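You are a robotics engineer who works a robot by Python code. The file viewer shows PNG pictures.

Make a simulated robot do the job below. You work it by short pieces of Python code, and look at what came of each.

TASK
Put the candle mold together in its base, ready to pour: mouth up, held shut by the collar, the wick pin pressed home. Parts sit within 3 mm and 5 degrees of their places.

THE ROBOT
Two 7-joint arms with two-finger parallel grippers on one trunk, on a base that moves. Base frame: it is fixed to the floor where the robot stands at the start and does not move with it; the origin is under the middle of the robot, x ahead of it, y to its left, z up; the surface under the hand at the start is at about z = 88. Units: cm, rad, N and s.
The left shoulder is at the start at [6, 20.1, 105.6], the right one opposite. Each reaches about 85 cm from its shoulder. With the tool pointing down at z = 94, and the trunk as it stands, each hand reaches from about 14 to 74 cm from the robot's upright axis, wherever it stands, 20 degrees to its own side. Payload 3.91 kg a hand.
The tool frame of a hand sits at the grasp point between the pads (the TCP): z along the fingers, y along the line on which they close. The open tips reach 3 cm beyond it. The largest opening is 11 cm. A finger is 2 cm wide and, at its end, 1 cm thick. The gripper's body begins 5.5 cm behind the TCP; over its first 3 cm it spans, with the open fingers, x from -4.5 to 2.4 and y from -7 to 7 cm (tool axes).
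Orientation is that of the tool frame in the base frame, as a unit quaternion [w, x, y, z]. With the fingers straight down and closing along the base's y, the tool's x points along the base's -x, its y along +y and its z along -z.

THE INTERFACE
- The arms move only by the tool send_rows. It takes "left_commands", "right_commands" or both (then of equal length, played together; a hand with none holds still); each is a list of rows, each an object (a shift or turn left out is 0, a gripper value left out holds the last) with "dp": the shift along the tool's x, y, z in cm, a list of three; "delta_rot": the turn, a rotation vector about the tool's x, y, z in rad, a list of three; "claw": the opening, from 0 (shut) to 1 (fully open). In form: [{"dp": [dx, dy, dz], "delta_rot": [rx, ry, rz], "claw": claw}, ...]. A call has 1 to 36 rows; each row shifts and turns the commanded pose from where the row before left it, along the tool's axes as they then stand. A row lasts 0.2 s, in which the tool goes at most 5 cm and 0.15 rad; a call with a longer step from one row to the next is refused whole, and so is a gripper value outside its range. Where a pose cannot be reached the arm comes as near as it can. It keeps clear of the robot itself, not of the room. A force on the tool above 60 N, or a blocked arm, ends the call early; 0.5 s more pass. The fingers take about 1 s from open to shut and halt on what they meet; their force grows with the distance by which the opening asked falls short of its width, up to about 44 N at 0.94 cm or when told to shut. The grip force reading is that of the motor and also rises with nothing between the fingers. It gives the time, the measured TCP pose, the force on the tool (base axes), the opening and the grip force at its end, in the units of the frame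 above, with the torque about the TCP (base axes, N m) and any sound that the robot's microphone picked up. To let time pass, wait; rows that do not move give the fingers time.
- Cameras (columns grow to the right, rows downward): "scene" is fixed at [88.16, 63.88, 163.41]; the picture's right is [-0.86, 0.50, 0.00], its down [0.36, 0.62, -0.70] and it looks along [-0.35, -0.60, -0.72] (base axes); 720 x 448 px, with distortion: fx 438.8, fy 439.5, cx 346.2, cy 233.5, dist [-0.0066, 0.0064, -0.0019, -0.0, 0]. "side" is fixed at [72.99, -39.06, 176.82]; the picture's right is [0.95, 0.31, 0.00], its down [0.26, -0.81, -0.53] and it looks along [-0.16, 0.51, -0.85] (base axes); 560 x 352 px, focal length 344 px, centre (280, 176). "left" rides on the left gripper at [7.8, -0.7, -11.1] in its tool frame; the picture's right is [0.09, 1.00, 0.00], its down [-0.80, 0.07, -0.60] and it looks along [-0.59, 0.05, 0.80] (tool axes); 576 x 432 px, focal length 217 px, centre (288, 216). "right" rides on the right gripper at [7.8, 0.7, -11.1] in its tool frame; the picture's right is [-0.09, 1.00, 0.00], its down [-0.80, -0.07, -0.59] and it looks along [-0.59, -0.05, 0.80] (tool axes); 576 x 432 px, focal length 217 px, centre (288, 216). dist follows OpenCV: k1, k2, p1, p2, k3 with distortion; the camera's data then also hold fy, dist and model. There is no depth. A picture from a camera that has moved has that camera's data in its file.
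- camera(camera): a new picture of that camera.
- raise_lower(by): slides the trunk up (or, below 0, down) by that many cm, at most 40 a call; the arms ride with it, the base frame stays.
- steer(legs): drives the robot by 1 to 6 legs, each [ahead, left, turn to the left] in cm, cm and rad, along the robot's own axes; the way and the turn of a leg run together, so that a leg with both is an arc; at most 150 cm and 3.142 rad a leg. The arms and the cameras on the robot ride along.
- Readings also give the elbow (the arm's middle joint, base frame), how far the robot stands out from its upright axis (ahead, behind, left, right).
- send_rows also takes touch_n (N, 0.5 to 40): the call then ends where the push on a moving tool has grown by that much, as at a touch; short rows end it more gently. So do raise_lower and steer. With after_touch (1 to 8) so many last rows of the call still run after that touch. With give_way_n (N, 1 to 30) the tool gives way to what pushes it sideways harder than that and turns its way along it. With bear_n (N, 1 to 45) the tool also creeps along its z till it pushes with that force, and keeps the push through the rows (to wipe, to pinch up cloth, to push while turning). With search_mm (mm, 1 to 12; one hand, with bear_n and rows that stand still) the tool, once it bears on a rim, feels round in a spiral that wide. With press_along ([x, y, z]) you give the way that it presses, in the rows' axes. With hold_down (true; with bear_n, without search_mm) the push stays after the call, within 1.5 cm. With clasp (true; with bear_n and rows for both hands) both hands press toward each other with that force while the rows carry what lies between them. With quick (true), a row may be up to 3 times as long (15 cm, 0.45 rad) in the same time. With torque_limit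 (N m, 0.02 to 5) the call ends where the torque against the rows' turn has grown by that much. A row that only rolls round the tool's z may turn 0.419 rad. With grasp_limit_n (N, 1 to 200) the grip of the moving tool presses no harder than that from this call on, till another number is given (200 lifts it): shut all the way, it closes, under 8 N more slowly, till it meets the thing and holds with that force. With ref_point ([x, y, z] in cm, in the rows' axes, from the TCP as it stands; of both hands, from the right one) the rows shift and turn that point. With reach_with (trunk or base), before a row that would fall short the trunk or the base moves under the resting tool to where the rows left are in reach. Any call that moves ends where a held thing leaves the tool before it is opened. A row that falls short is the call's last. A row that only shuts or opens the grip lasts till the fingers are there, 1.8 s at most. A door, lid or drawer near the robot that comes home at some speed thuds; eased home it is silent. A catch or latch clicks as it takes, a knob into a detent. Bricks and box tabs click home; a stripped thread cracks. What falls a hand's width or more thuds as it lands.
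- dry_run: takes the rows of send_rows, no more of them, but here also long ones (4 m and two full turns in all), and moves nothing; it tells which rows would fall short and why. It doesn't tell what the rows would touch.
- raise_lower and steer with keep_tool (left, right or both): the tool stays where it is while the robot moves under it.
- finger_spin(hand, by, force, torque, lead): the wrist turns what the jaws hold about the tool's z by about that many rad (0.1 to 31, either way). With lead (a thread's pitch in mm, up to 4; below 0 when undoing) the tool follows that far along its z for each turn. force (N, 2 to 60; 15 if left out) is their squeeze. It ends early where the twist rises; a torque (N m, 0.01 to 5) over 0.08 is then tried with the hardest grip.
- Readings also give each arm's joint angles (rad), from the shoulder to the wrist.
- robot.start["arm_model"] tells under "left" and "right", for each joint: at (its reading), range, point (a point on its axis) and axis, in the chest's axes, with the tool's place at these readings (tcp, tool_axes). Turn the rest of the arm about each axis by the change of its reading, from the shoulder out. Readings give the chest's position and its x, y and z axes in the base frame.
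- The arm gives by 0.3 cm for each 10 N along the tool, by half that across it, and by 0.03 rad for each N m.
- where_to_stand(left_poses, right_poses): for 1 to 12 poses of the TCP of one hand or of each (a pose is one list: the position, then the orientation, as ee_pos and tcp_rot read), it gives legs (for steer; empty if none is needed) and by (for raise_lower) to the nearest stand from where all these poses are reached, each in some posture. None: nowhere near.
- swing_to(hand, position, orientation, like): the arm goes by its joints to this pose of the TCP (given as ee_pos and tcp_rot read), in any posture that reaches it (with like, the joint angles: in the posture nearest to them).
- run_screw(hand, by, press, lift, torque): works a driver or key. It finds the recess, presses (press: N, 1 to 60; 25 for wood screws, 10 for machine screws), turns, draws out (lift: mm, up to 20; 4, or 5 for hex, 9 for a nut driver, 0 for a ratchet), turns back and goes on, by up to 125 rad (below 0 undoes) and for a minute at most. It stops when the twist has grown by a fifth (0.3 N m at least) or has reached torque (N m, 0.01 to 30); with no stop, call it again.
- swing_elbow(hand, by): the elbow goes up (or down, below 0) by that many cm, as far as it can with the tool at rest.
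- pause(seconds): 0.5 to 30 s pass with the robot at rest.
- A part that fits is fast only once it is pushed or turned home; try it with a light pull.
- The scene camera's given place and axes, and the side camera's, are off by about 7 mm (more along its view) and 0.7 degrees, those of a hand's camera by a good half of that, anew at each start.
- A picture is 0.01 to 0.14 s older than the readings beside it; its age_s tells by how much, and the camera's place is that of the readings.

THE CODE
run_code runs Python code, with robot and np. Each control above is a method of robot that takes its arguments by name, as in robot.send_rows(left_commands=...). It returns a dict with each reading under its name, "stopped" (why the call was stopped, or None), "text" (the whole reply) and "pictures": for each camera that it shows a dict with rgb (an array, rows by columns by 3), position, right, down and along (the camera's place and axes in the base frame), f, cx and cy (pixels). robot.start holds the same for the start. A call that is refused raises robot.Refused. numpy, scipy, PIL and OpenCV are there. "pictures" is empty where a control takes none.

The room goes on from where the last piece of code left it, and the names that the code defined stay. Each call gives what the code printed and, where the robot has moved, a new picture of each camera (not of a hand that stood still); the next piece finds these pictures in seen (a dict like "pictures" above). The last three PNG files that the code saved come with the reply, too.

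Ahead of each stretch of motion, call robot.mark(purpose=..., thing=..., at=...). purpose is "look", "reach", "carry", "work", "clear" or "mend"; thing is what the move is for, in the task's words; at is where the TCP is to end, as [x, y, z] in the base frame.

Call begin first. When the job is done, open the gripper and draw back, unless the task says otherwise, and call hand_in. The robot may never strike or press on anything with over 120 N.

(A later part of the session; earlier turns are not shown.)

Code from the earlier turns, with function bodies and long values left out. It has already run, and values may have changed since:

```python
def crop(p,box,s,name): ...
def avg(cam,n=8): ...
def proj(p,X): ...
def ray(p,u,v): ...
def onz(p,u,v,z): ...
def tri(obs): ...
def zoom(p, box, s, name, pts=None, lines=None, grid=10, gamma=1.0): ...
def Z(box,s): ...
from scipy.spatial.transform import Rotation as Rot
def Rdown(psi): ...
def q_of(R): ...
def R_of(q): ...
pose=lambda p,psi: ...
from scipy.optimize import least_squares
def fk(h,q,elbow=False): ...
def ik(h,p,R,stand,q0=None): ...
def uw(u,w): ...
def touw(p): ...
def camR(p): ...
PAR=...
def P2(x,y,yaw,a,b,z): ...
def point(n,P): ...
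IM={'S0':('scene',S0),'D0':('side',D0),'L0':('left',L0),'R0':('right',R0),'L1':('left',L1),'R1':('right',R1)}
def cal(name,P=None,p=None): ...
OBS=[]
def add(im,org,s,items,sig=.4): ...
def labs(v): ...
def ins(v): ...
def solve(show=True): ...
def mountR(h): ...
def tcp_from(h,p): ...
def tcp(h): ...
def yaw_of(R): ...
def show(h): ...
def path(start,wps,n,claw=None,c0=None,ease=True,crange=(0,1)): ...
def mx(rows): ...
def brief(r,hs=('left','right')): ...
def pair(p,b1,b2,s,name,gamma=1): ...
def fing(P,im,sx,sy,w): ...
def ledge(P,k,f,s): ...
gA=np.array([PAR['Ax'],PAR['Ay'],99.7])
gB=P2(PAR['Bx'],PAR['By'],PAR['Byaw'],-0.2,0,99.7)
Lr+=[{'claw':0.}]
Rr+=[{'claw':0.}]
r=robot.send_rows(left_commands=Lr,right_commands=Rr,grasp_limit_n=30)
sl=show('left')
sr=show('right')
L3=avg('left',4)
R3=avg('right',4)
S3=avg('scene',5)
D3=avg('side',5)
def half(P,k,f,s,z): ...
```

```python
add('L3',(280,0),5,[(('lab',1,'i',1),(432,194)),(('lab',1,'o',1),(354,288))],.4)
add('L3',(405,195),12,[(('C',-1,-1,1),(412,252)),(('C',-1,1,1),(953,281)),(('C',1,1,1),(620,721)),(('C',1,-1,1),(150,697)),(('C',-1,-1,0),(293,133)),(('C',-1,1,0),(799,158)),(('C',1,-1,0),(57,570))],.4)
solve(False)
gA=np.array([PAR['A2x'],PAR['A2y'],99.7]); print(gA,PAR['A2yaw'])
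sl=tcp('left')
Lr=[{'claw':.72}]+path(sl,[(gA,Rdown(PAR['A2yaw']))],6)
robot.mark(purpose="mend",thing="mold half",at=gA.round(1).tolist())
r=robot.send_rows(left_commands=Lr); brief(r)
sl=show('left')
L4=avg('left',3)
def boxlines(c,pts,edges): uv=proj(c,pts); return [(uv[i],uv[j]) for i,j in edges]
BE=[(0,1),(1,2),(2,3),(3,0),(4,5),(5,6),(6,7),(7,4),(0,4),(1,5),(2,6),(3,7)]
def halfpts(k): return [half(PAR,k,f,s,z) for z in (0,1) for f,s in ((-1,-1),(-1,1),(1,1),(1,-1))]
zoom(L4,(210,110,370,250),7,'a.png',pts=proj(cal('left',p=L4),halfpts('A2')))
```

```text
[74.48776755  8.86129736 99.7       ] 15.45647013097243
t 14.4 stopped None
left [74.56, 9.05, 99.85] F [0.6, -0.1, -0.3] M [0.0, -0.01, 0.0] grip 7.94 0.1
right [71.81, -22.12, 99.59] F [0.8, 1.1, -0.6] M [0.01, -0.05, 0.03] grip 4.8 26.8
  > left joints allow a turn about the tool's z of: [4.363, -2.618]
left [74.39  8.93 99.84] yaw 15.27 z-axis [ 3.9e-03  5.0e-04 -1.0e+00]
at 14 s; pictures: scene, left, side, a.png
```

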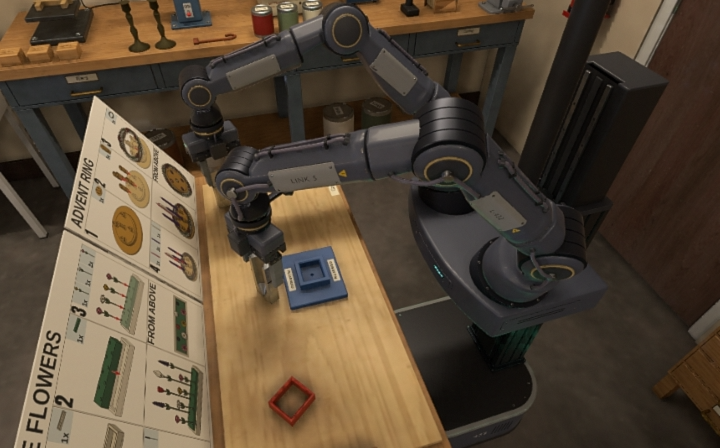

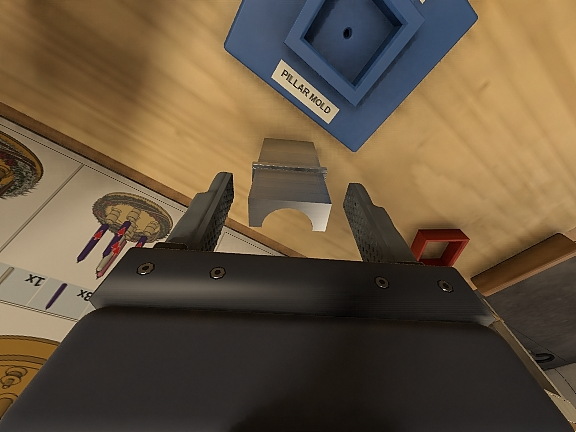

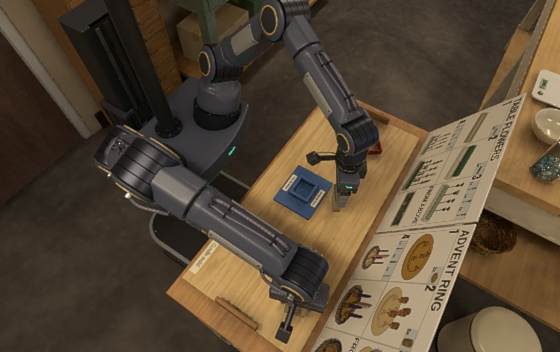

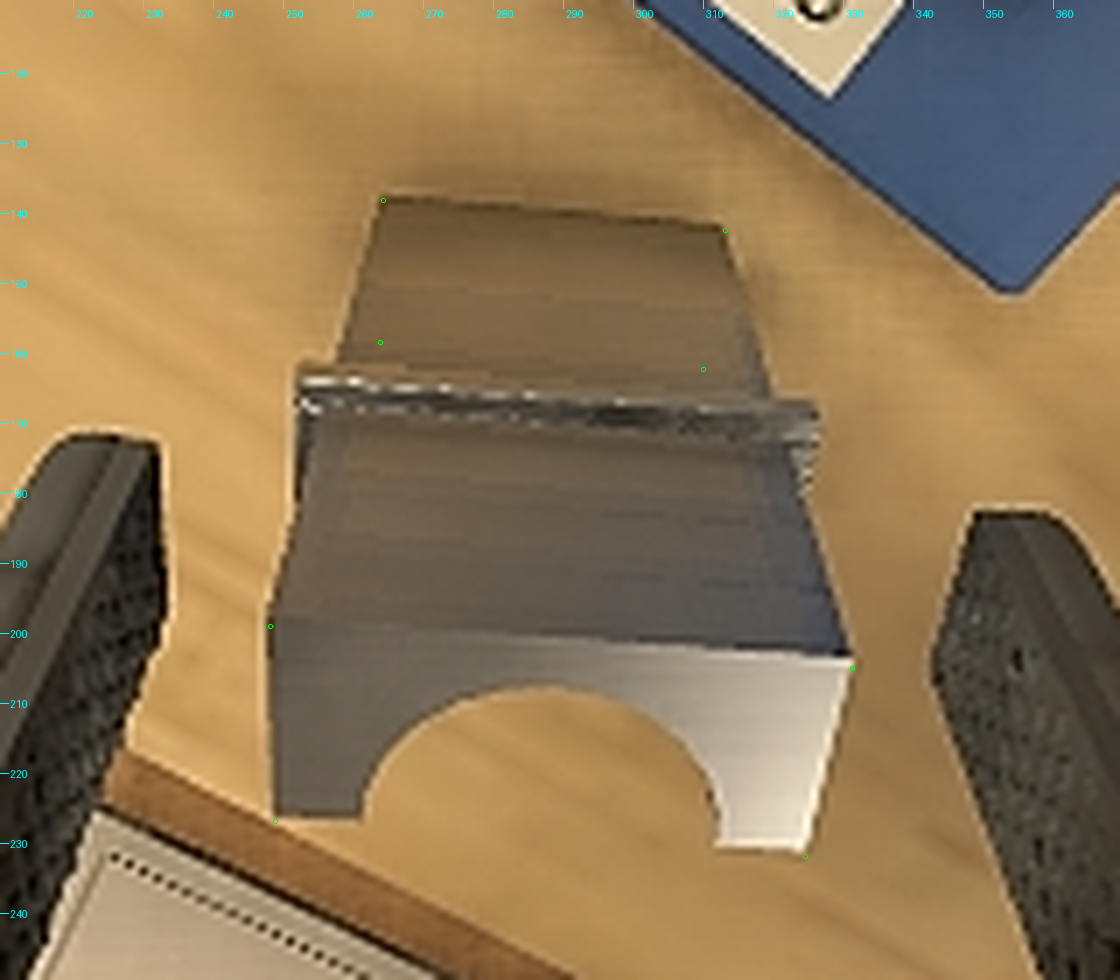

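```python
robot.mark(purpose="reach",thing="mold half",at=gA.round(1).tolist())
r=robot.send_rows(left_commands=[{'claw':0.}],grasp_limit_n=30); brief(r)
sl=show('left')
L5=avg('left',4)
zoom(L5,(262,0,432,130),7,'a.png',gamma=.75)
zoom(L5,(220,125,360,250),8,'b.png')
```

```text
t 17.8 stopped None
left [74.58, 9.03, 99.86] F [0.9, 0.0, 0.1] M [0.0, 0.02, -0.01] grip 4.8 24.7
right [71.8, -22.12, 99.59] F [0.9, -0.6, 1.0] M [-0.04, -0.06, 0.01] grip 4.8 26.3
  > left joints allow a turn about the tool's z of: [4.363, -2.618]
left [74.41  8.9  99.85] yaw 15.25 z-axis [ 0.0037  0.0021 -1.    ]
at 18 s; pictures: scene, left, side, a.png, b.png
```

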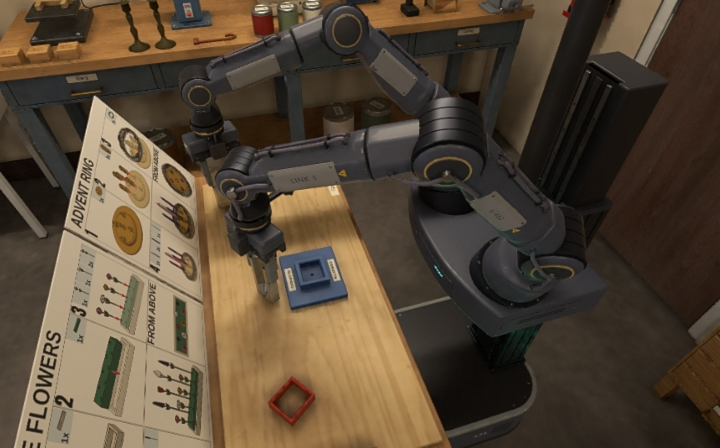

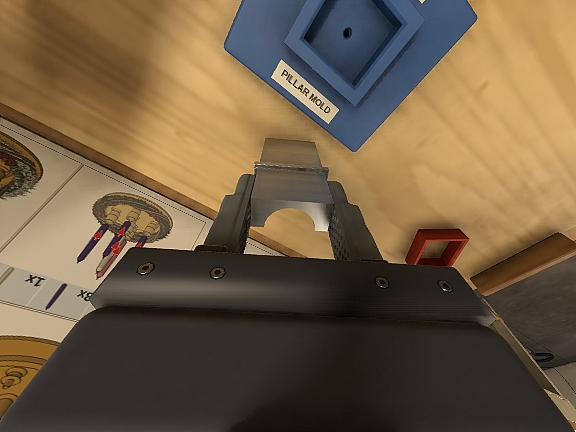

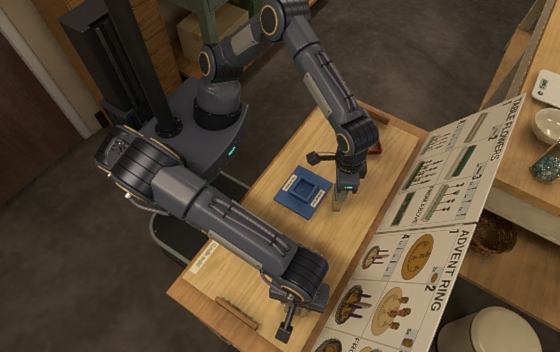

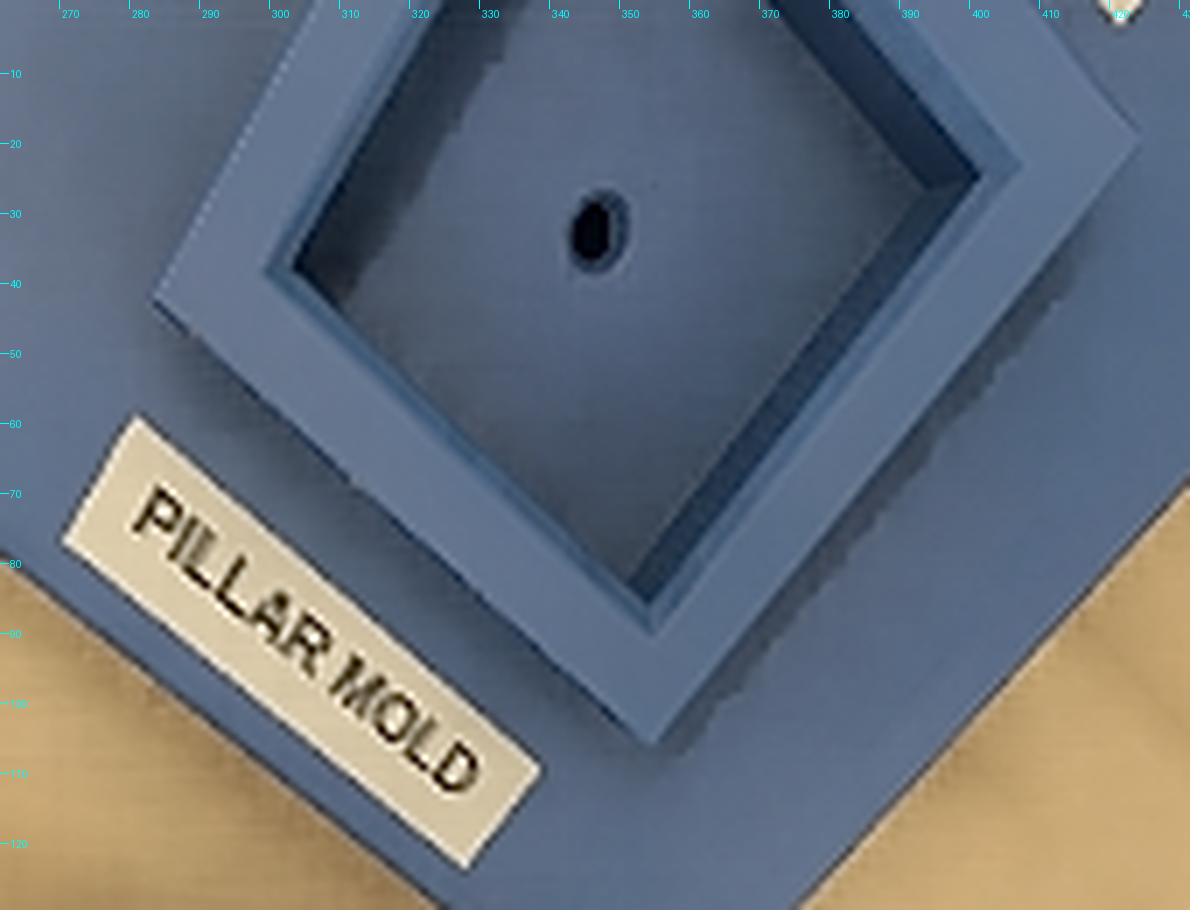

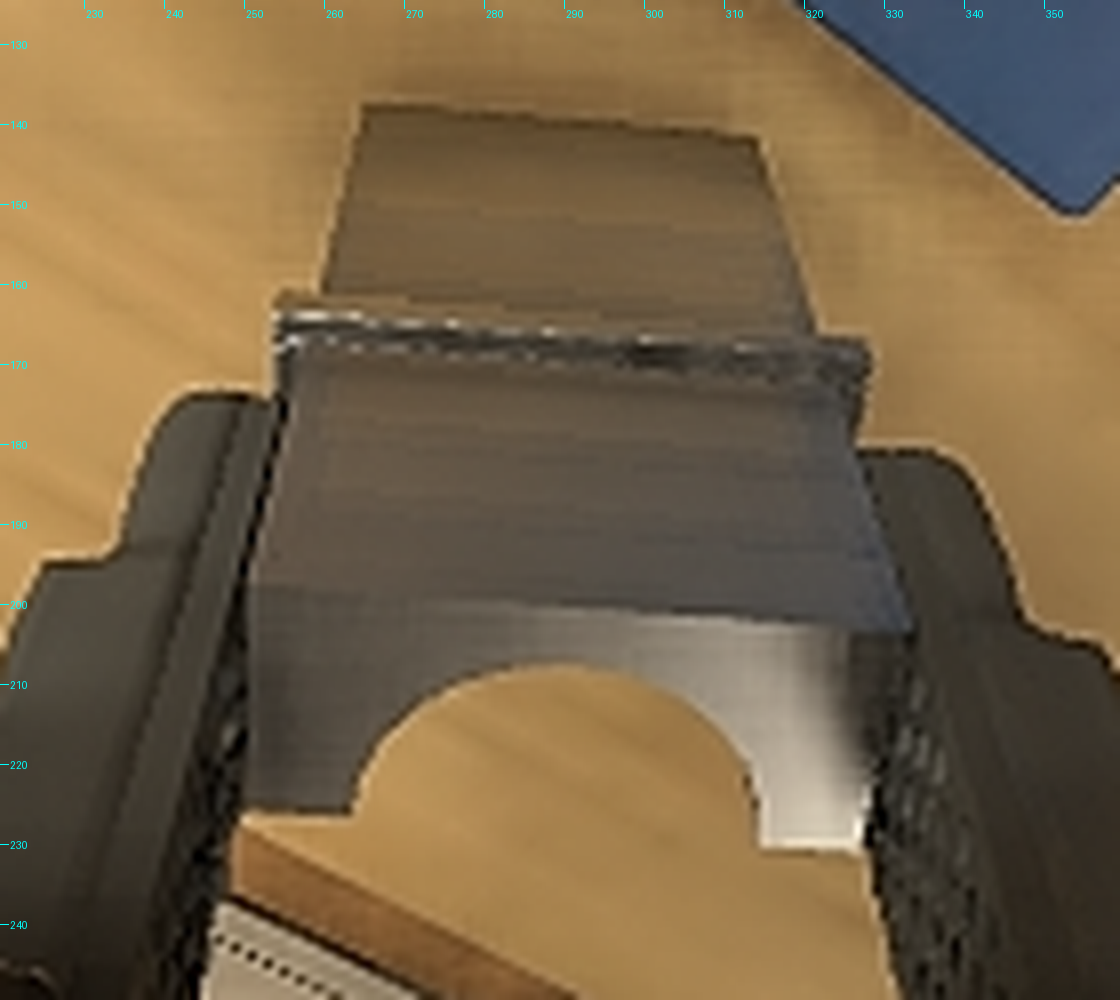

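```python
IM['L5']=('left',L5)
PAR.update(oa=3.0,ob=3.35,ta=2.35,tb=2.7,wa=2.15,wb=2.47,ch=.25,A3x=74.5,A3y=8.9,A3yaw=15.3)
def sock(P,k,a,b):
    A,B,z={'o':(P['oa'],P['ob'],P['zr']),'t':(P['ta'],P['tb'],P['zr']),'w':(P['wa'],P['wb'],P['zr']-P['ch']),'f':(P['wa'],P['wb'],P['zf']),'ob':(P['oa'],P['ob'],P['zp'])}[k]
    return P2(P['bx'],P['by'],P['byaw'],a*A,b*B,z)
add('L5',(262,0),7,[(('lab',1,'i',-1),(135,413)),(('lab',1,'o',-1),(61,542)),(('lab',1,'i',1),(543,769)),(('lab',1,'o',1),(467,873)),(('lab',-1,'i',1),(1120,28)),
 (('hole',),(599,233)),((sock,'o',1,-1),(152,300)),((sock,'o',1,1),(651,745)),((sock,'o',-1,1),(1142,139)),
 ((sock,'t',1,-1),(263,270)),((sock,'t',1,1),(653,636)),((sock,'t',-1,1),(1023,163)),
 ((sock,'w',1,-1),(291,266)),((sock,'w',1,1),(648,605)),((sock,'w',-1,1),(982,177)),((sock,'f',-1,1),(928,190)),((sock,'f',1,1),(627,582))],.35)
add('L3',(280,0),5,[((sock,'o',1,1),(540,146)),((sock,'ob',1,1),(499,156))],.5)
add('L2',(270,0),6,[((sock,'o',1,1),(537,197))],.5)
add('L5',(220,125),8,[((half,'A3',-1,-1,0),(362,102)),((half,'A3',-1,1,0),(759,138)),((half,'A3',-1,-1,1),(247,583)),((half,'A3',-1,1,1),(912,631)),((half,'A3',1,1,1),(862,853)),((half,'A3',1,-1,1),(244,812))],.35)
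for i,o in enumerate(OBS):
    if o[1][0]=='in': OBS[i]=o[:3]+(1.0,)
for n in ('L0','L1','L2','L3','L5','R0','R1','R2','R3'):
    for i in range(6): PAR[f'{n}_{i}']=0.
POSESIG=[.04,.06]
import time; t0=time.time(); solve(); print(time.time()-t0)
for n in ('L0','L1','L2','L3','L5','R0','R1','R2','R3'): print(n,np.round([PAR[f'{n}_{i}'] for i in range(6)],3))
```

```text
bx=64.60±0.05; by=9.67±0.03; byaw=-14.83±0.12; z0=89.01±0.13; zp=90.21±0.12; zr=91.70±0.13; zf=90.23±0.13; ia=2.25±0.05; ib=2.54±0.05; l1=3.98±0.01; l2=5.43±0.02; lw=3.03±0.01; Ax=79.64±0.05; Ay=10.30±0.04; Ayaw=20.07±0.26; Bx=71.91±0.05; By=-22.23±0.05; Byaw=-87.65±0.27; W=4.81±0.02; T=2.08±0.01; H=10.95±0.05; px=68.91±0.07; py=-11.93±0.08; pz=103.75±0.14; hx=69.15±0.06; hy=-12.19±0.06; hz=92.45±0.13; cx=80.03±0.06; cy=31.85±0.06; cyaw=21.75±0.27; ca=2.95±0.02; cb=2.63±0.02; cz=91.03±0.13; scene0=-0.39±0.23; scene1=-0.13±0.24; scene2=0.98±0.20; scene3=-0.30±0.14; scene4=0.37±0.14; scene5=0.22±0.11; side0=-0.06±0.27; side1=-0.16±0.33; side2=0.35±0.23; side3=-0.47±0.19; side4=0.16±0.17; side5=-0.53±0.15; left0=-0.22±0.03; left1=-0.26±0.06; left2=0.46±0.11; left3=-0.17±0.08; left4=0.26±0.06; left5=-0.09±0.08; right0=-0.16±0.03; right1=0.09±0.06; right2=-0.10±0.12; right3=-0.08±0.09; right4=0.10±0.08; right5=0.47±0.09; fx=0.96±0.02; fz=2.93±0.10; fy=0.02±0.03; lh=4.07±0.06; lo=0.29±0.01; A2x=74.46±0.05; A2y=8.84±0.03; A2yaw=15.54±0.17; B2x=71.77±0.05; B2y=-22.21±0.07; B2yaw=-87.69±0.31; oa=3.10±0.01; ob=3.39±0.02; ta=2.34±0.01; tb=2.63±0.02; wa=2.12±0.01; wb=2.44±0.02; ch=0.18±0.07; A3x=74.42±0.05; A3y=8.94±0.04; A3yaw=15.38±0.29
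S0 rms px 0.21 | D0 rms px 0.28 | L0 rms px 0.47 | R0 rms px 0.26 | L1 rms px 0.24 | R1 rms px 0.26 | L2 rms px 0.3 | R2 rms px 0.2 | L3 rms px 0.19 | R3 rms px 0.3 | S3 rms px 0.35 | D3 rms px 0.21 | L5 rms px 0.32 | 
out L5 (<function sock at 0x7f8918a400e0>, 'f', 1, 1) [-0.7  1.2]
28.27594804763794
L0 [ 0.018 -0.001  0.013 -0.007 -0.054  0.007]
L1 [ 0.002 -0.005  0.008 -0.012 -0.007  0.001]
L2 [-0.012  0.041 -0.012  0.034 -0.02  -0.001]
L3 [-0.023 -0.016  0.036 -0.031  0.054  0.051]
L5 [ 0.039  0.024 -0.011  0.03   0.001 -0.014]
R0 [-0.007 -0.018 -0.002 -0.033  0.016 -0.028]
R1 [ 0.015  0.015 -0.013  0.018 -0.015  0.007]
R2 [-0.028 -0.036  0.003 -0.012  0.02   0.023]
R3 [-0.     0.    -0.017 -0.005  0.021 -0.   ]
at 18 s; pictures: none, as the robot has not moved
```

```python
def tcp_im(n):
    h,p=IM[n]; t,R=tcp_from(h,p)
    if n+'_0' in PAR:
        e=np.array([PAR[f'{n}_{i}'] for i in range(6)]); Re=Rot.from_rotvec(np.radians(e[3:])).as_matrix()
        t=p['position']+e[:3]+Re@(t-p['position']); R=Re@R
    return t,R
Rz=lambda a: Rot.from_euler('z',a,degrees=True).as_matrix()
t,R=tcp_im('L5'); GA=(R.T@(np.array([PAR['A3x'],PAR['A3y'],PAR['z0']])-t), R.T@Rz(PAR['A3yaw']))   # foot centre and axes in tool frame
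t,R=tcp_im('R3'); GB=(R.T@(np.array([PAR['B2x'],PAR['B2y'],PAR['z0']])-t), R.T@Rz(PAR['B2yaw']))
print(GA,GB)
def tool_for(G,p,Robj): R=Robj@G[1].T; return (np.array(p)-R@G[0],R)
def SK(u,w,z): return P2(PAR['bx'],PAR['by'],PAR['byaw'],u,w,z)
tg=tool_for(GA,SK(-0.8,0,PAR['zr']+0.6),Rz(PAR['byaw'])); print(tg[0],yaw_of(tg[1]))
sl=tcp('left')
w1=(sl[0]+[-0.2,0,3.0],Rdown(14)); w2=(sl[0]*.5+tg[0]*.5,Rdown(0)); w2[0][2]=104.4
Lr=path(sl,[w1,w2,tg],13); print(mx(Lr))
robot.mark(purpose="carry",thing="first mold half",at=tg[0].round(1).tolist())
r=robot.send_rows(left_commands=Lr); brief(r)
sl=show('left')
L6=avg('left',4)
def objpts(G,t,R): return [t+R@(G[0]+G[1]@np.array([f*PAR['T']/2,s*PAR['W']/2,z*PAR['H']])) for z in (0,1) for f,s in ((-1,-1),(-1,1),(1,1),(1,-1))]
sp=[sock(PAR,k,a,b) for k in 'otw' for a in(-1,1) for b in (-1,1)]
zoom(L6,(225,75,355,215),8,'a.png',gamma=.75,pts=proj(cal('left',p=L6),sp+objpts(GA,*sl)))
```

```text
(array([6.45808018e-02, 2.72152079e-04, 1.08310812e+01]), array([[-0.99998765,  0.00258281, -0.00424502],
       [ 0.00257604,  0.99999541,  0.0015977 ],
       [ 0.00424912,  0.00158675, -0.99998971]])) (array([ 0.13195336,  0.0165178 , 10.65690883]), array([[ 9.99999749e-01,  1.49581691e-04, -6.93020241e-04],
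       [ 1.49208528e-04, -9.99999844e-01, -5.38479541e-04],
       [-6.93100679e-04,  5.38376001e-04, -9.99999615e-01]]))
[ 63.84462461   9.84926115 103.13432845] -14.97918063411407
(np.float64(1.7399399137291713), np.float64(0.06727437633090402))
t 20.9 stopped None
left [63.89, 9.94, 102.9] F [-0.4, 0.1, -2.4] M [0.01, -0.01, -0.03] grip 4.8 25.1
right [71.8, -22.11, 99.59] F [0.4, -1.1, -0.1] M [-0.01, -0.04, 0.01] grip 4.8 26.5
  > left joints allow a turn about the tool's z of: [4.014, -3.316]
left [ 63.87   9.92 102.92] yaw -15.0 z-axis [ 0.003  -0.0012 -1.    ]
at 21 s; pictures: scene, left, side, a.png
```

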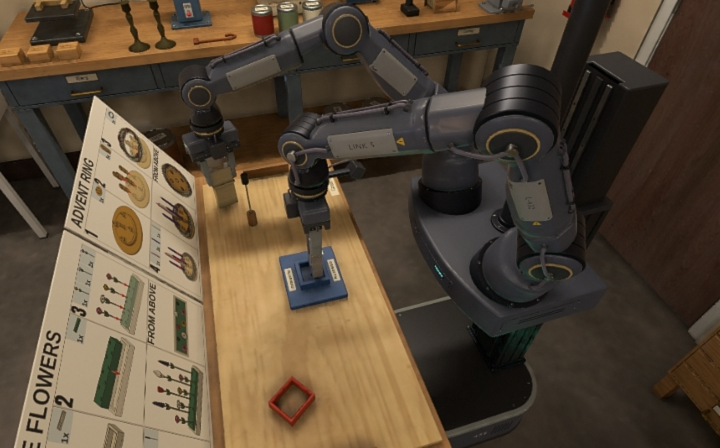

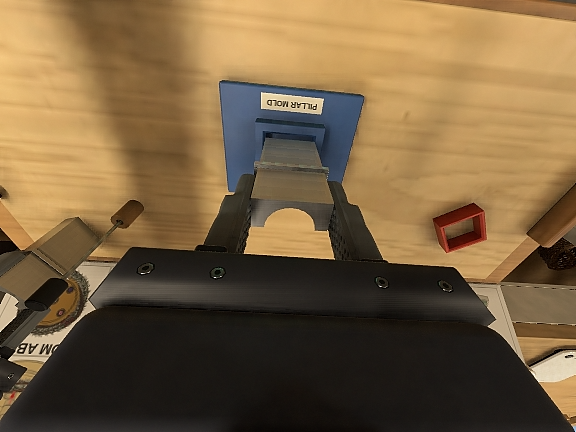

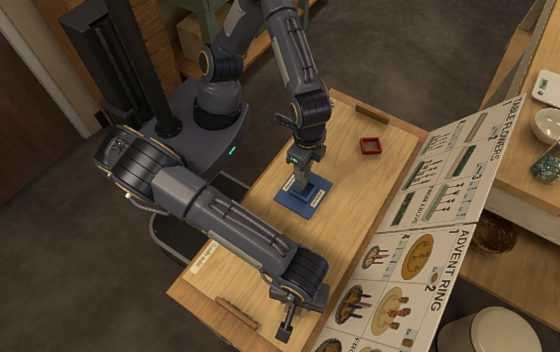

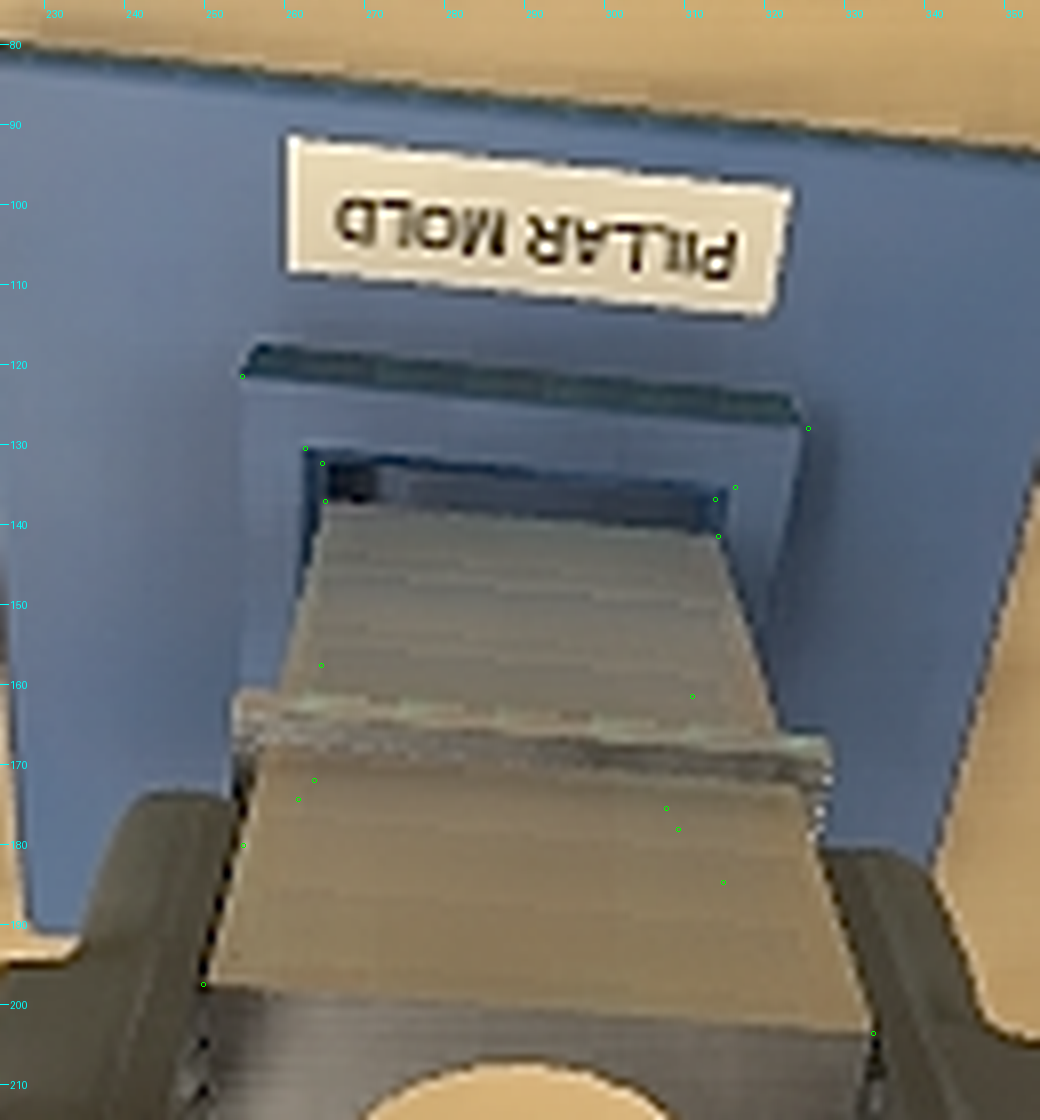

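```python
def newim(n,h,p):
    IM[n]=(h,p)
    for i in range(6): PAR[f'{n}_{i}']=0.
def solve_sub(keys,ims,show=True):
    obs=[o for o in OBS if o[0] in ims]
    def f(x):
        P=dict(PAR); P.update(zip(keys,x)); cs={n:cal(n,P) for n in ims}; out=[]
        for im,n,uv,sig in obs: out+=list((proj(cs[im],point(n,P))[0]-uv)/sig)
        for n in ims:
            if n+'_0' in P: out+=[P[f'{n}_{i}']/POSESIG[0] for i in range(3)]+[P[f'{n}_{i}']/POSESIG[1] for i in range(3,6)]
        return np.array(out)
    s=least_squares(f,[PAR[k] for k in keys],loss='soft_l1',f_scale=2); PAR.update(zip(keys,s.x))
    if show: print({k:round(float(PAR[k]),3) for k in keys}); print('res',np.round([s.fun[2*i:2*i+2]*o[3] for i,o in enumerate(obs)],1).tolist())
pk=lambda n:[f'{n}_{i}' for i in range(6)]
newim('L6','left',L6)
add('L6',(225,75),8,labs([(287,135),(795,188),(772,320),(286,270)])+[((sock,'o',-1,-1),(238,375)),((sock,'o',-1,1),(804,427)),((sock,'t',-1,-1),(302,447)),((sock,'t',-1,1),(731,488)),((sock,'ob',-1,-1),(254,342)),((sock,'ob',-1,1),(795,394))],.35)
solve_sub(pk('L6'),['L6'])
def toSK(p): return Rz(PAR['byaw']).T@(np.array(p)-[PAR['bx'],PAR['by'],0])
t,R=tcp_im('L6'); print('foot',toSK(t+R@GA[0]),'rot',Rot.from_matrix(Rz(PAR['byaw']).T@R@GA[1]).as_rotvec(degrees=True))
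tg=tool_for(GA,SK(-0.85,0,PAR['zr']+0.1),Rz(PAR['byaw'])); tg2=tool_for(GA,SK(-0.85,0,PAR['zf']-0.4),Rz(PAR['byaw']))
Lr=path((t,R),[tg],2,ease=False)+path(tg,[tg2],7,ease=False)
robot.mark(purpose="carry",thing="first mold half",at=(tg2[0]+[0,0,.4]).round(1).tolist())
r=robot.send_rows(left_commands=Lr,touch_n=5); brief(r,['left'])
sl=show('left'); print('foot',toSK(sl[0]+sl[1]@GA[0]))
```

```text
{'L6_0': 0.014, 'L6_1': 0.021, 'L6_2': 0.002, 'L6_3': 0.01, 'L6_4': -0.013, 'L6_5': 0.022}
res [[-0.2, 0.1], [0.1, -0.1], [0.2, -0.2], [-0.3, 0.1], [0.2, -0.1], [0.2, 0.0], [0.1, 0.0], [0.2, -0.2], [0.0, 0.3], [-0.7, 0.1]]
foot [-7.91402181e-01  9.02019915e-02  9.20972527e+01] rot [-0.10300604  0.05155138  0.00412926]
t 23.5 stopped stopped in row 9 (left hand): the force on the tool changed by as much as was asked; the commanded pose now lies on the row's line, as far along as the tool got
left [63.96, 9.81, 100.95] F [-0.2, -0.1, -0.9] M [0.08, -0.03, 0.01] grip 4.8 24.6
  > left joints allow a turn about the tool's z of: [4.189, -3.316]
  > stopped in row 9 (left hand): the force on the tool changed by as much as was asked; the commanded pose now lies on the row's line, as far along as the tool got
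left [ 63.78   9.86 101.08] yaw -14.97 z-axis [ 0.0034  0.0019 -1.    ]
foot [-8.84121776e-01  9.10957025e-03  9.02521732e+01]
at 24 s; pictures: scene, left, side
```

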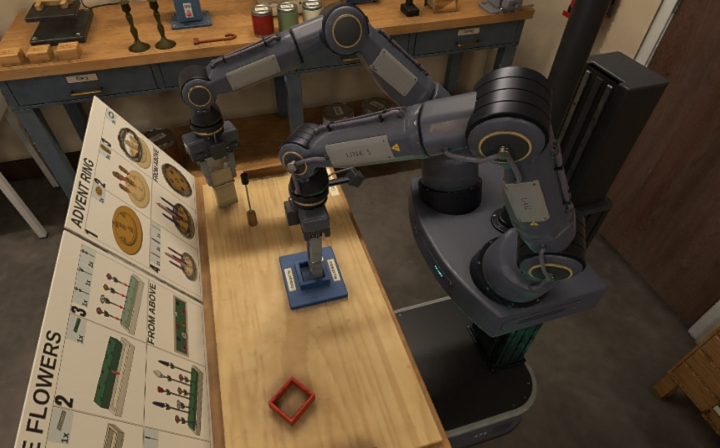

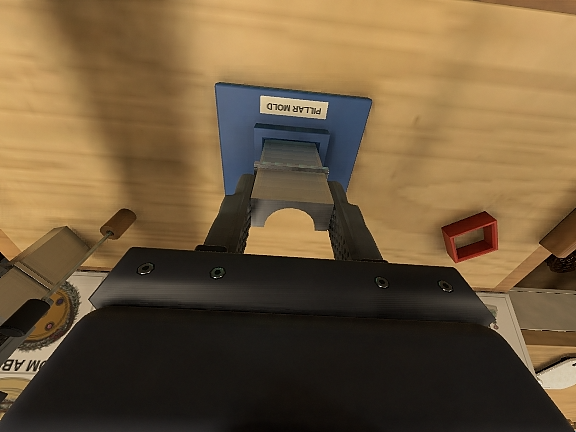

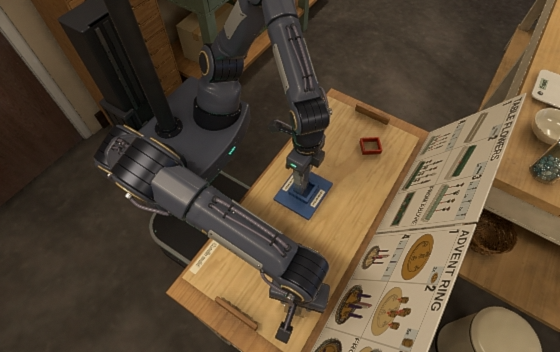

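```python
robot.mark(purpose="carry",thing="first mold half",at=(sl[0]+Rz(-15)@[-.22,0,0]).round(1).tolist())
r=robot.send_rows(left_commands=[{'dp':[0.08,0,0]}]*3,touch_n=3); brief(r,['left'])
sl=show('left'); print('foot',toSK(sl[0]+sl[1]@GA[0]))
L7=avg('left',4)
zoom(L7,(235,85,345,215),8,'a.png',gamma=.75,pts=proj(cal('left',p=L7),sp+objpts(GA,*sl)))
```

```text
t 24.3 stopped None
left [63.77, 9.88, 101.07] F [0.7, -0.9, -1.5] M [-0.01, -0.01, 0.02] grip 4.8 24.6
  > left joints allow a turn about the tool's z of: [4.189, -3.316]
left [ 63.72   9.83 101.08] yaw -14.99 z-axis [ 0.0039 -0.0023 -1.    ]
foot [-9.11630784e-01 -7.50473047e-02  9.02521546e+01]
at 24 s; pictures: scene, side, a.png
```

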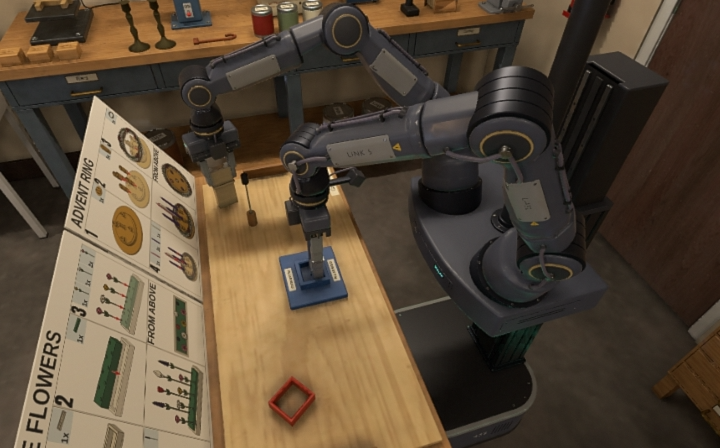

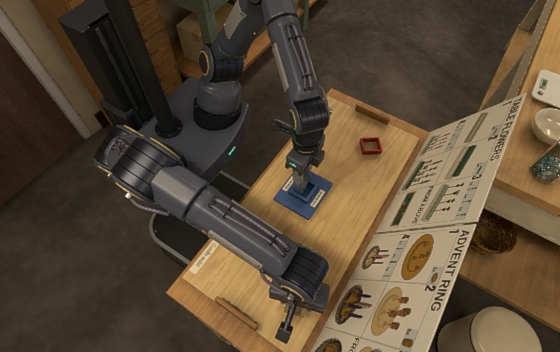

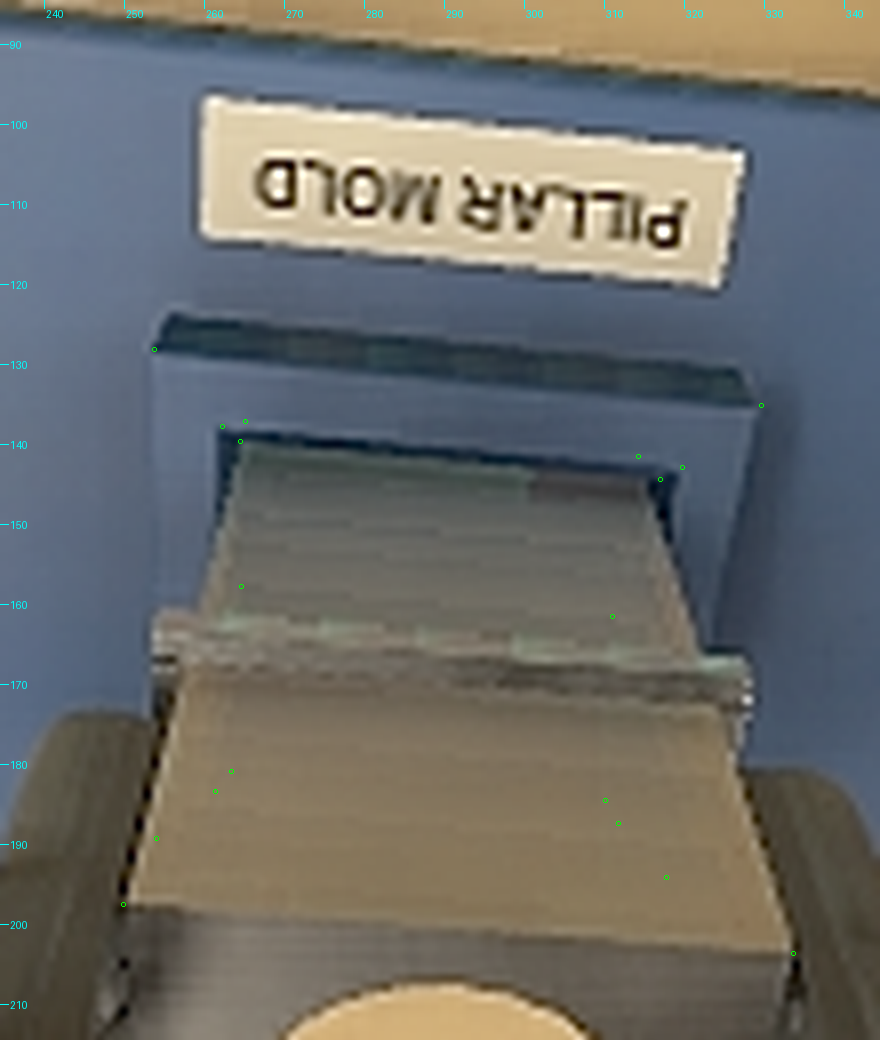

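```python
r=robot.send_rows(left_commands=[{'dp':[0.09,0,0]}]*2+[{}]*3,touch_n=2.5); brief(r,['left'])
sl=show('left'); print('foot',toSK(sl[0]+sl[1]@GA[0]))
L7=avg('left',4)
zoom(L7,(235,85,345,215),8,'a.png',gamma=.75,pts=proj(cal('left',p=L7),sp+objpts(GA,*sl)))
```

```text
t 25.5 stopped None
left [63.58, 9.99, 101.15] F [2.2, 0.3, -2.4] M [0.06, -0.17, 0.01] grip 4.8 24.3
  > left joints allow a turn about the tool's z of: [4.189, -3.316]
left [ 63.46   9.95 101.08] yaw -14.99 z-axis [ 0.0088  0.0014 -1.    ]
foot [-1.15499165e+00  1.56121111e-02  9.02456355e+01]
at 26 s; pictures: scene, side, a.png
```

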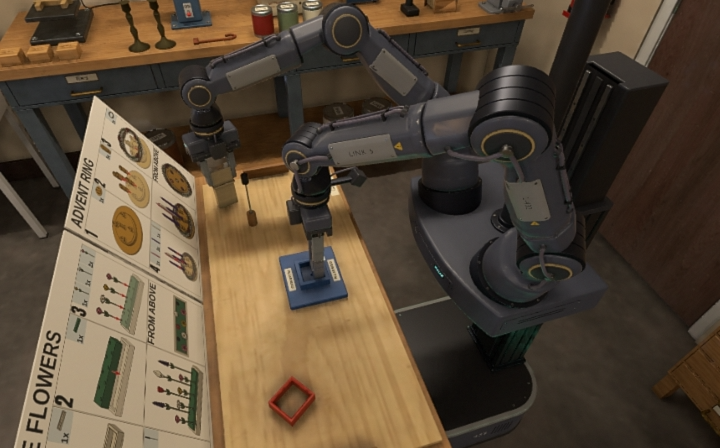

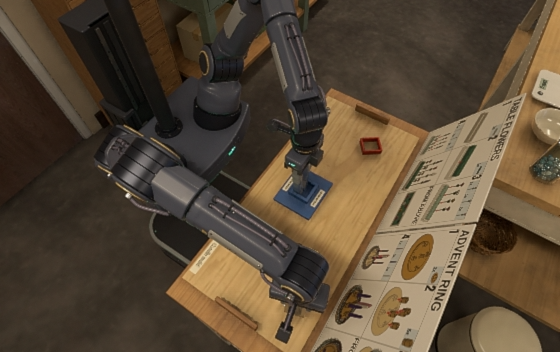

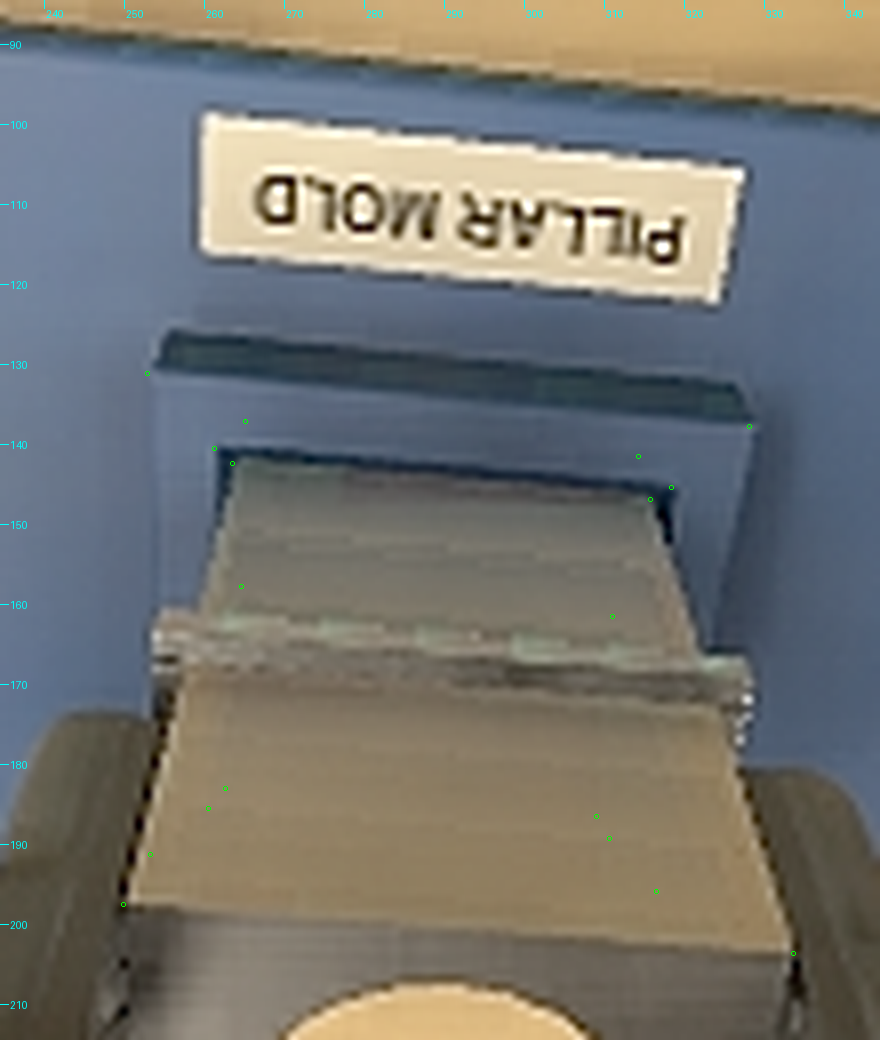

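```python
sl=tcp('left'); sr=tcp('right')
def UW(u,w,z): return np.array([*uw(u,w),z])
cpre=(np.array([PAR['cx'],PAR['cy'],98.0]),Rdown(PAR['cyaw']-90))
Lr=path(sl,[(sl[0]+[0,0,5.5],sl[1]),(sl[0]*.55+cpre[0]*.45+[0,0,8],Rdown(-38)),(cpre[0]+[-1.5,-2,4],Rdown(-64)),cpre],21,claw=.8,c0=.68)
tgB=tool_for(GB,SK(1.08+1.0,0,PAR['zr']+0.7),Rz(PAR['byaw']+180)); print(tgB[0],yaw_of(tgB[1]))
Rr=path(sr,[(sr[0]+[0.2,0.2,3.2],Rdown(90)),(UW(77.6,6,104.2),Rdown(52)),(UW(73,17.5,104.2),Rdown(12)),(UW(65,24.8,103.6),Rdown(-12)),tgB],21)
print(mx(Lr),mx(Rr))
Lr=[{'claw':.68}]+Lr; Rr=[{}]+Rr
def sim(start,rows):
    p,R=start; out=[]
    for r_ in rows:
        p=p+R@np.array(r_.get('dp',[0,0,0])); R=R@Rot.from_rotvec(r_.get('delta_rot',[0,0,0])).as_matrix(); out.append((p,R))
    return out
for (pl,Rl),(pr,Rr_) in zip(sim(sl,Lr),sim(sr,Rr)):
    print(touw(pl),round(yaw_of(Rl)),touw(pr),round(yaw_of(Rr_)),'pin',round(np.hypot(pr[0]-PAR['px'],pr[1]-PAR['py']),1),'hands',round(np.linalg.norm(pl-pr),1))
print(robot.dry_run(left_commands=Lr,right_commands=Rr)['text'])
```

```text
[ 66.73291298   9.09156095 103.06009006] -14.822624791737978
(np.float64(3.093957139631391), np.float64(0.07926385896230273)) (np.float64(2.817769082450971), np.float64(0.1366373418861057))
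[ 58.72  26.03 101.08] -15 [75.01 -2.75 99.6 ] 92 pin 10.5 hands 33.1
[ 58.72  26.03 101.94] -15 [ 75.04  -2.72 100.76] 92 pin 10.5 hands 33.1
[ 58.72  26.03 103.18] -15 [ 75.09  -2.61 102.27] 91 pin 10.4 hands 33.0
[ 58.72  26.03 104.67] -15 [ 75.21  -2.39 102.95] 88 pin 10.3 hands 32.9
[ 58.72  26.03 106.03] -15 [ 75.52  -1.84 103.29] 83 pin 10.0 hands 32.7
[ 58.74  26.07 106.67] -16 [ 76.04  -0.82 103.6 ] 78 pin 9.6 hands 32.1
[ 59.05  26.84 106.98] -19 [ 76.71   0.66 103.87] 72 pin 9.0 hands 31.7
[ 59.75  28.56 107.25] -23 [ 77.36   2.52 104.07] 65 pin 8.6 hands 31.6
[ 60.76  31.05 107.47] -28 [ 77.73   4.53 104.17] 58 pin 8.3 hands 31.7
[ 61.92  33.91 107.62] -32 [ 77.49   6.41 104.2 ] 50 pin 7.8 hands 31.8
[ 63.03  36.63 107.69] -36 [ 76.86   8.4  104.2 ] 42 pin 7.5 hands 31.6
[ 63.94  38.86 107.59] -41 [ 76.06  10.59 104.2 ] 35 pin 7.7 hands 30.9
[ 64.84  41.08 107.04] -45 [ 75.12  12.9  104.2 ] 27 pin 8.6 hands 30.1
[ 65.73  43.24 106.15] -50 [ 74.09  15.23 104.2 ] 19 pin 10.0 hands 29.3
[ 66.53  45.23 105.06] -54 [ 73.02  17.46 104.2 ] 12 pin 11.6 hands 28.5
[ 67.23  46.94 103.89] -58 [ 71.51  19.6  104.15] 6 pin 13.4 hands 27.7
[ 67.8   48.33 102.76] -62 [ 69.49  21.55 104.01] 0 pin 15.2 hands 26.9
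[ 68.23  49.4  101.74] -64 [ 67.43  23.17 103.84] -6 pin 17.0 hands 26.3
[ 68.55  50.2  100.62] -66 [ 65.64  24.4  103.67] -10 pin 18.5 hands 26.1
[68.79 50.79 99.54] -67 [ 64.2   25.23 103.48] -13 pin 19.7 hands 26.3
[68.95 51.2  98.64] -68 [ 62.99  25.74 103.24] -14 pin 20.5 hands 26.6
[69.06 51.48 98.  ] -68 [ 62.11  26.05 103.06] -15 pin 21.1 hands 26.8
every row is in reach
at 26 s; pictures: scene, side
```

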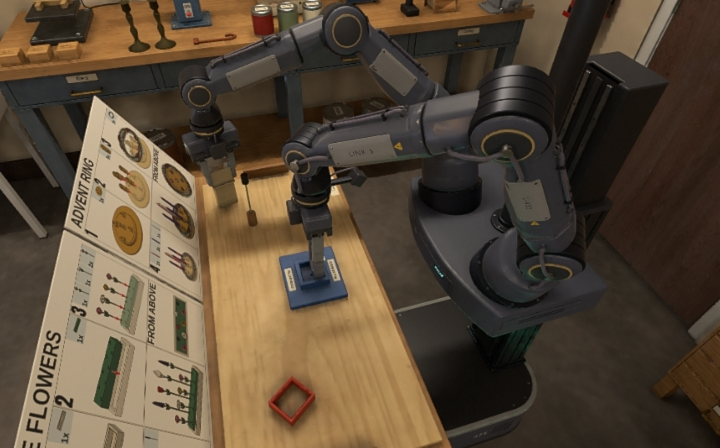

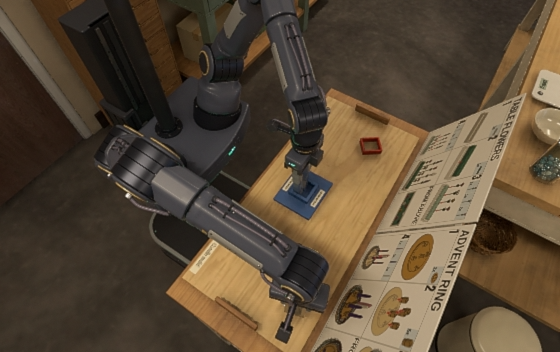

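```python
robot.mark(purpose="carry",thing="second mold half (left hand goes on to the collar)",at=tgB[0].round(1).tolist())
r=robot.send_rows(left_commands=Lr,right_commands=Rr); brief(r)
sl=show('left'); sr=show('right')
L8=avg('left',4); R8=avg('right',4)
PAR.update(A4x=SK(-1.08,0,0)[0],A4y=SK(-1.08,0,0)[1],A4yaw=PAR['byaw'])
def halfS(P,k,f,s,z): return P2(P[k+'x'],P[k+'y'],P[k+'yaw'],f*P['T']/2,s*P['W']/2,P['zf']+z*P['H'])
hp=lambda k:[halfS(PAR,k,f,s,z) for z in (0,1) for f,s in ((-1,-1),(-1,1),(1,1),(1,-1))]
zoom(R8,(215,60,355,230),7,'a.png',gamma=.75,pts=proj(cal('right',p=R8),sp+objpts(GB,*sr)+hp('A4')))
cp=[point(('C',a,b,z),PAR) for z in (0,1) for a,b in ((-1,-1),(-1,1),(1,1),(1,-1))]
zoom(L8,(230,105,350,205),9,'b.png',gamma=.75,pts=proj(cal('left',p=L8),cp))
```

```text
t 31.4 stopped None
left [80.16, 31.9, 97.78] F [0.3, -0.3, -0.2] M [0.02, -0.02, -0.01] grip 8.8 0.1
right [66.84, 9.25, 103.03] F [0.6, 0.7, -2.3] M [0.04, 0.02, -0.03] grip 4.8 25.8
  > left joints allow a turn about the tool's z of: [2.443, -4.712]
  > right joints allow a turn about the tool's z of: [3.142, -4.014]
left [80.06 31.81 97.88] yaw -68.17 z-axis [ 6.0e-04 -6.8e-03 -1.0e+00]
right [ 66.76   9.36 102.92] yaw -14.7 z-axis [-4.0e-04 -2.7e-03 -1.0e+00]
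at 31 s; pictures: scene, right, left, side, a.png, b.png
```

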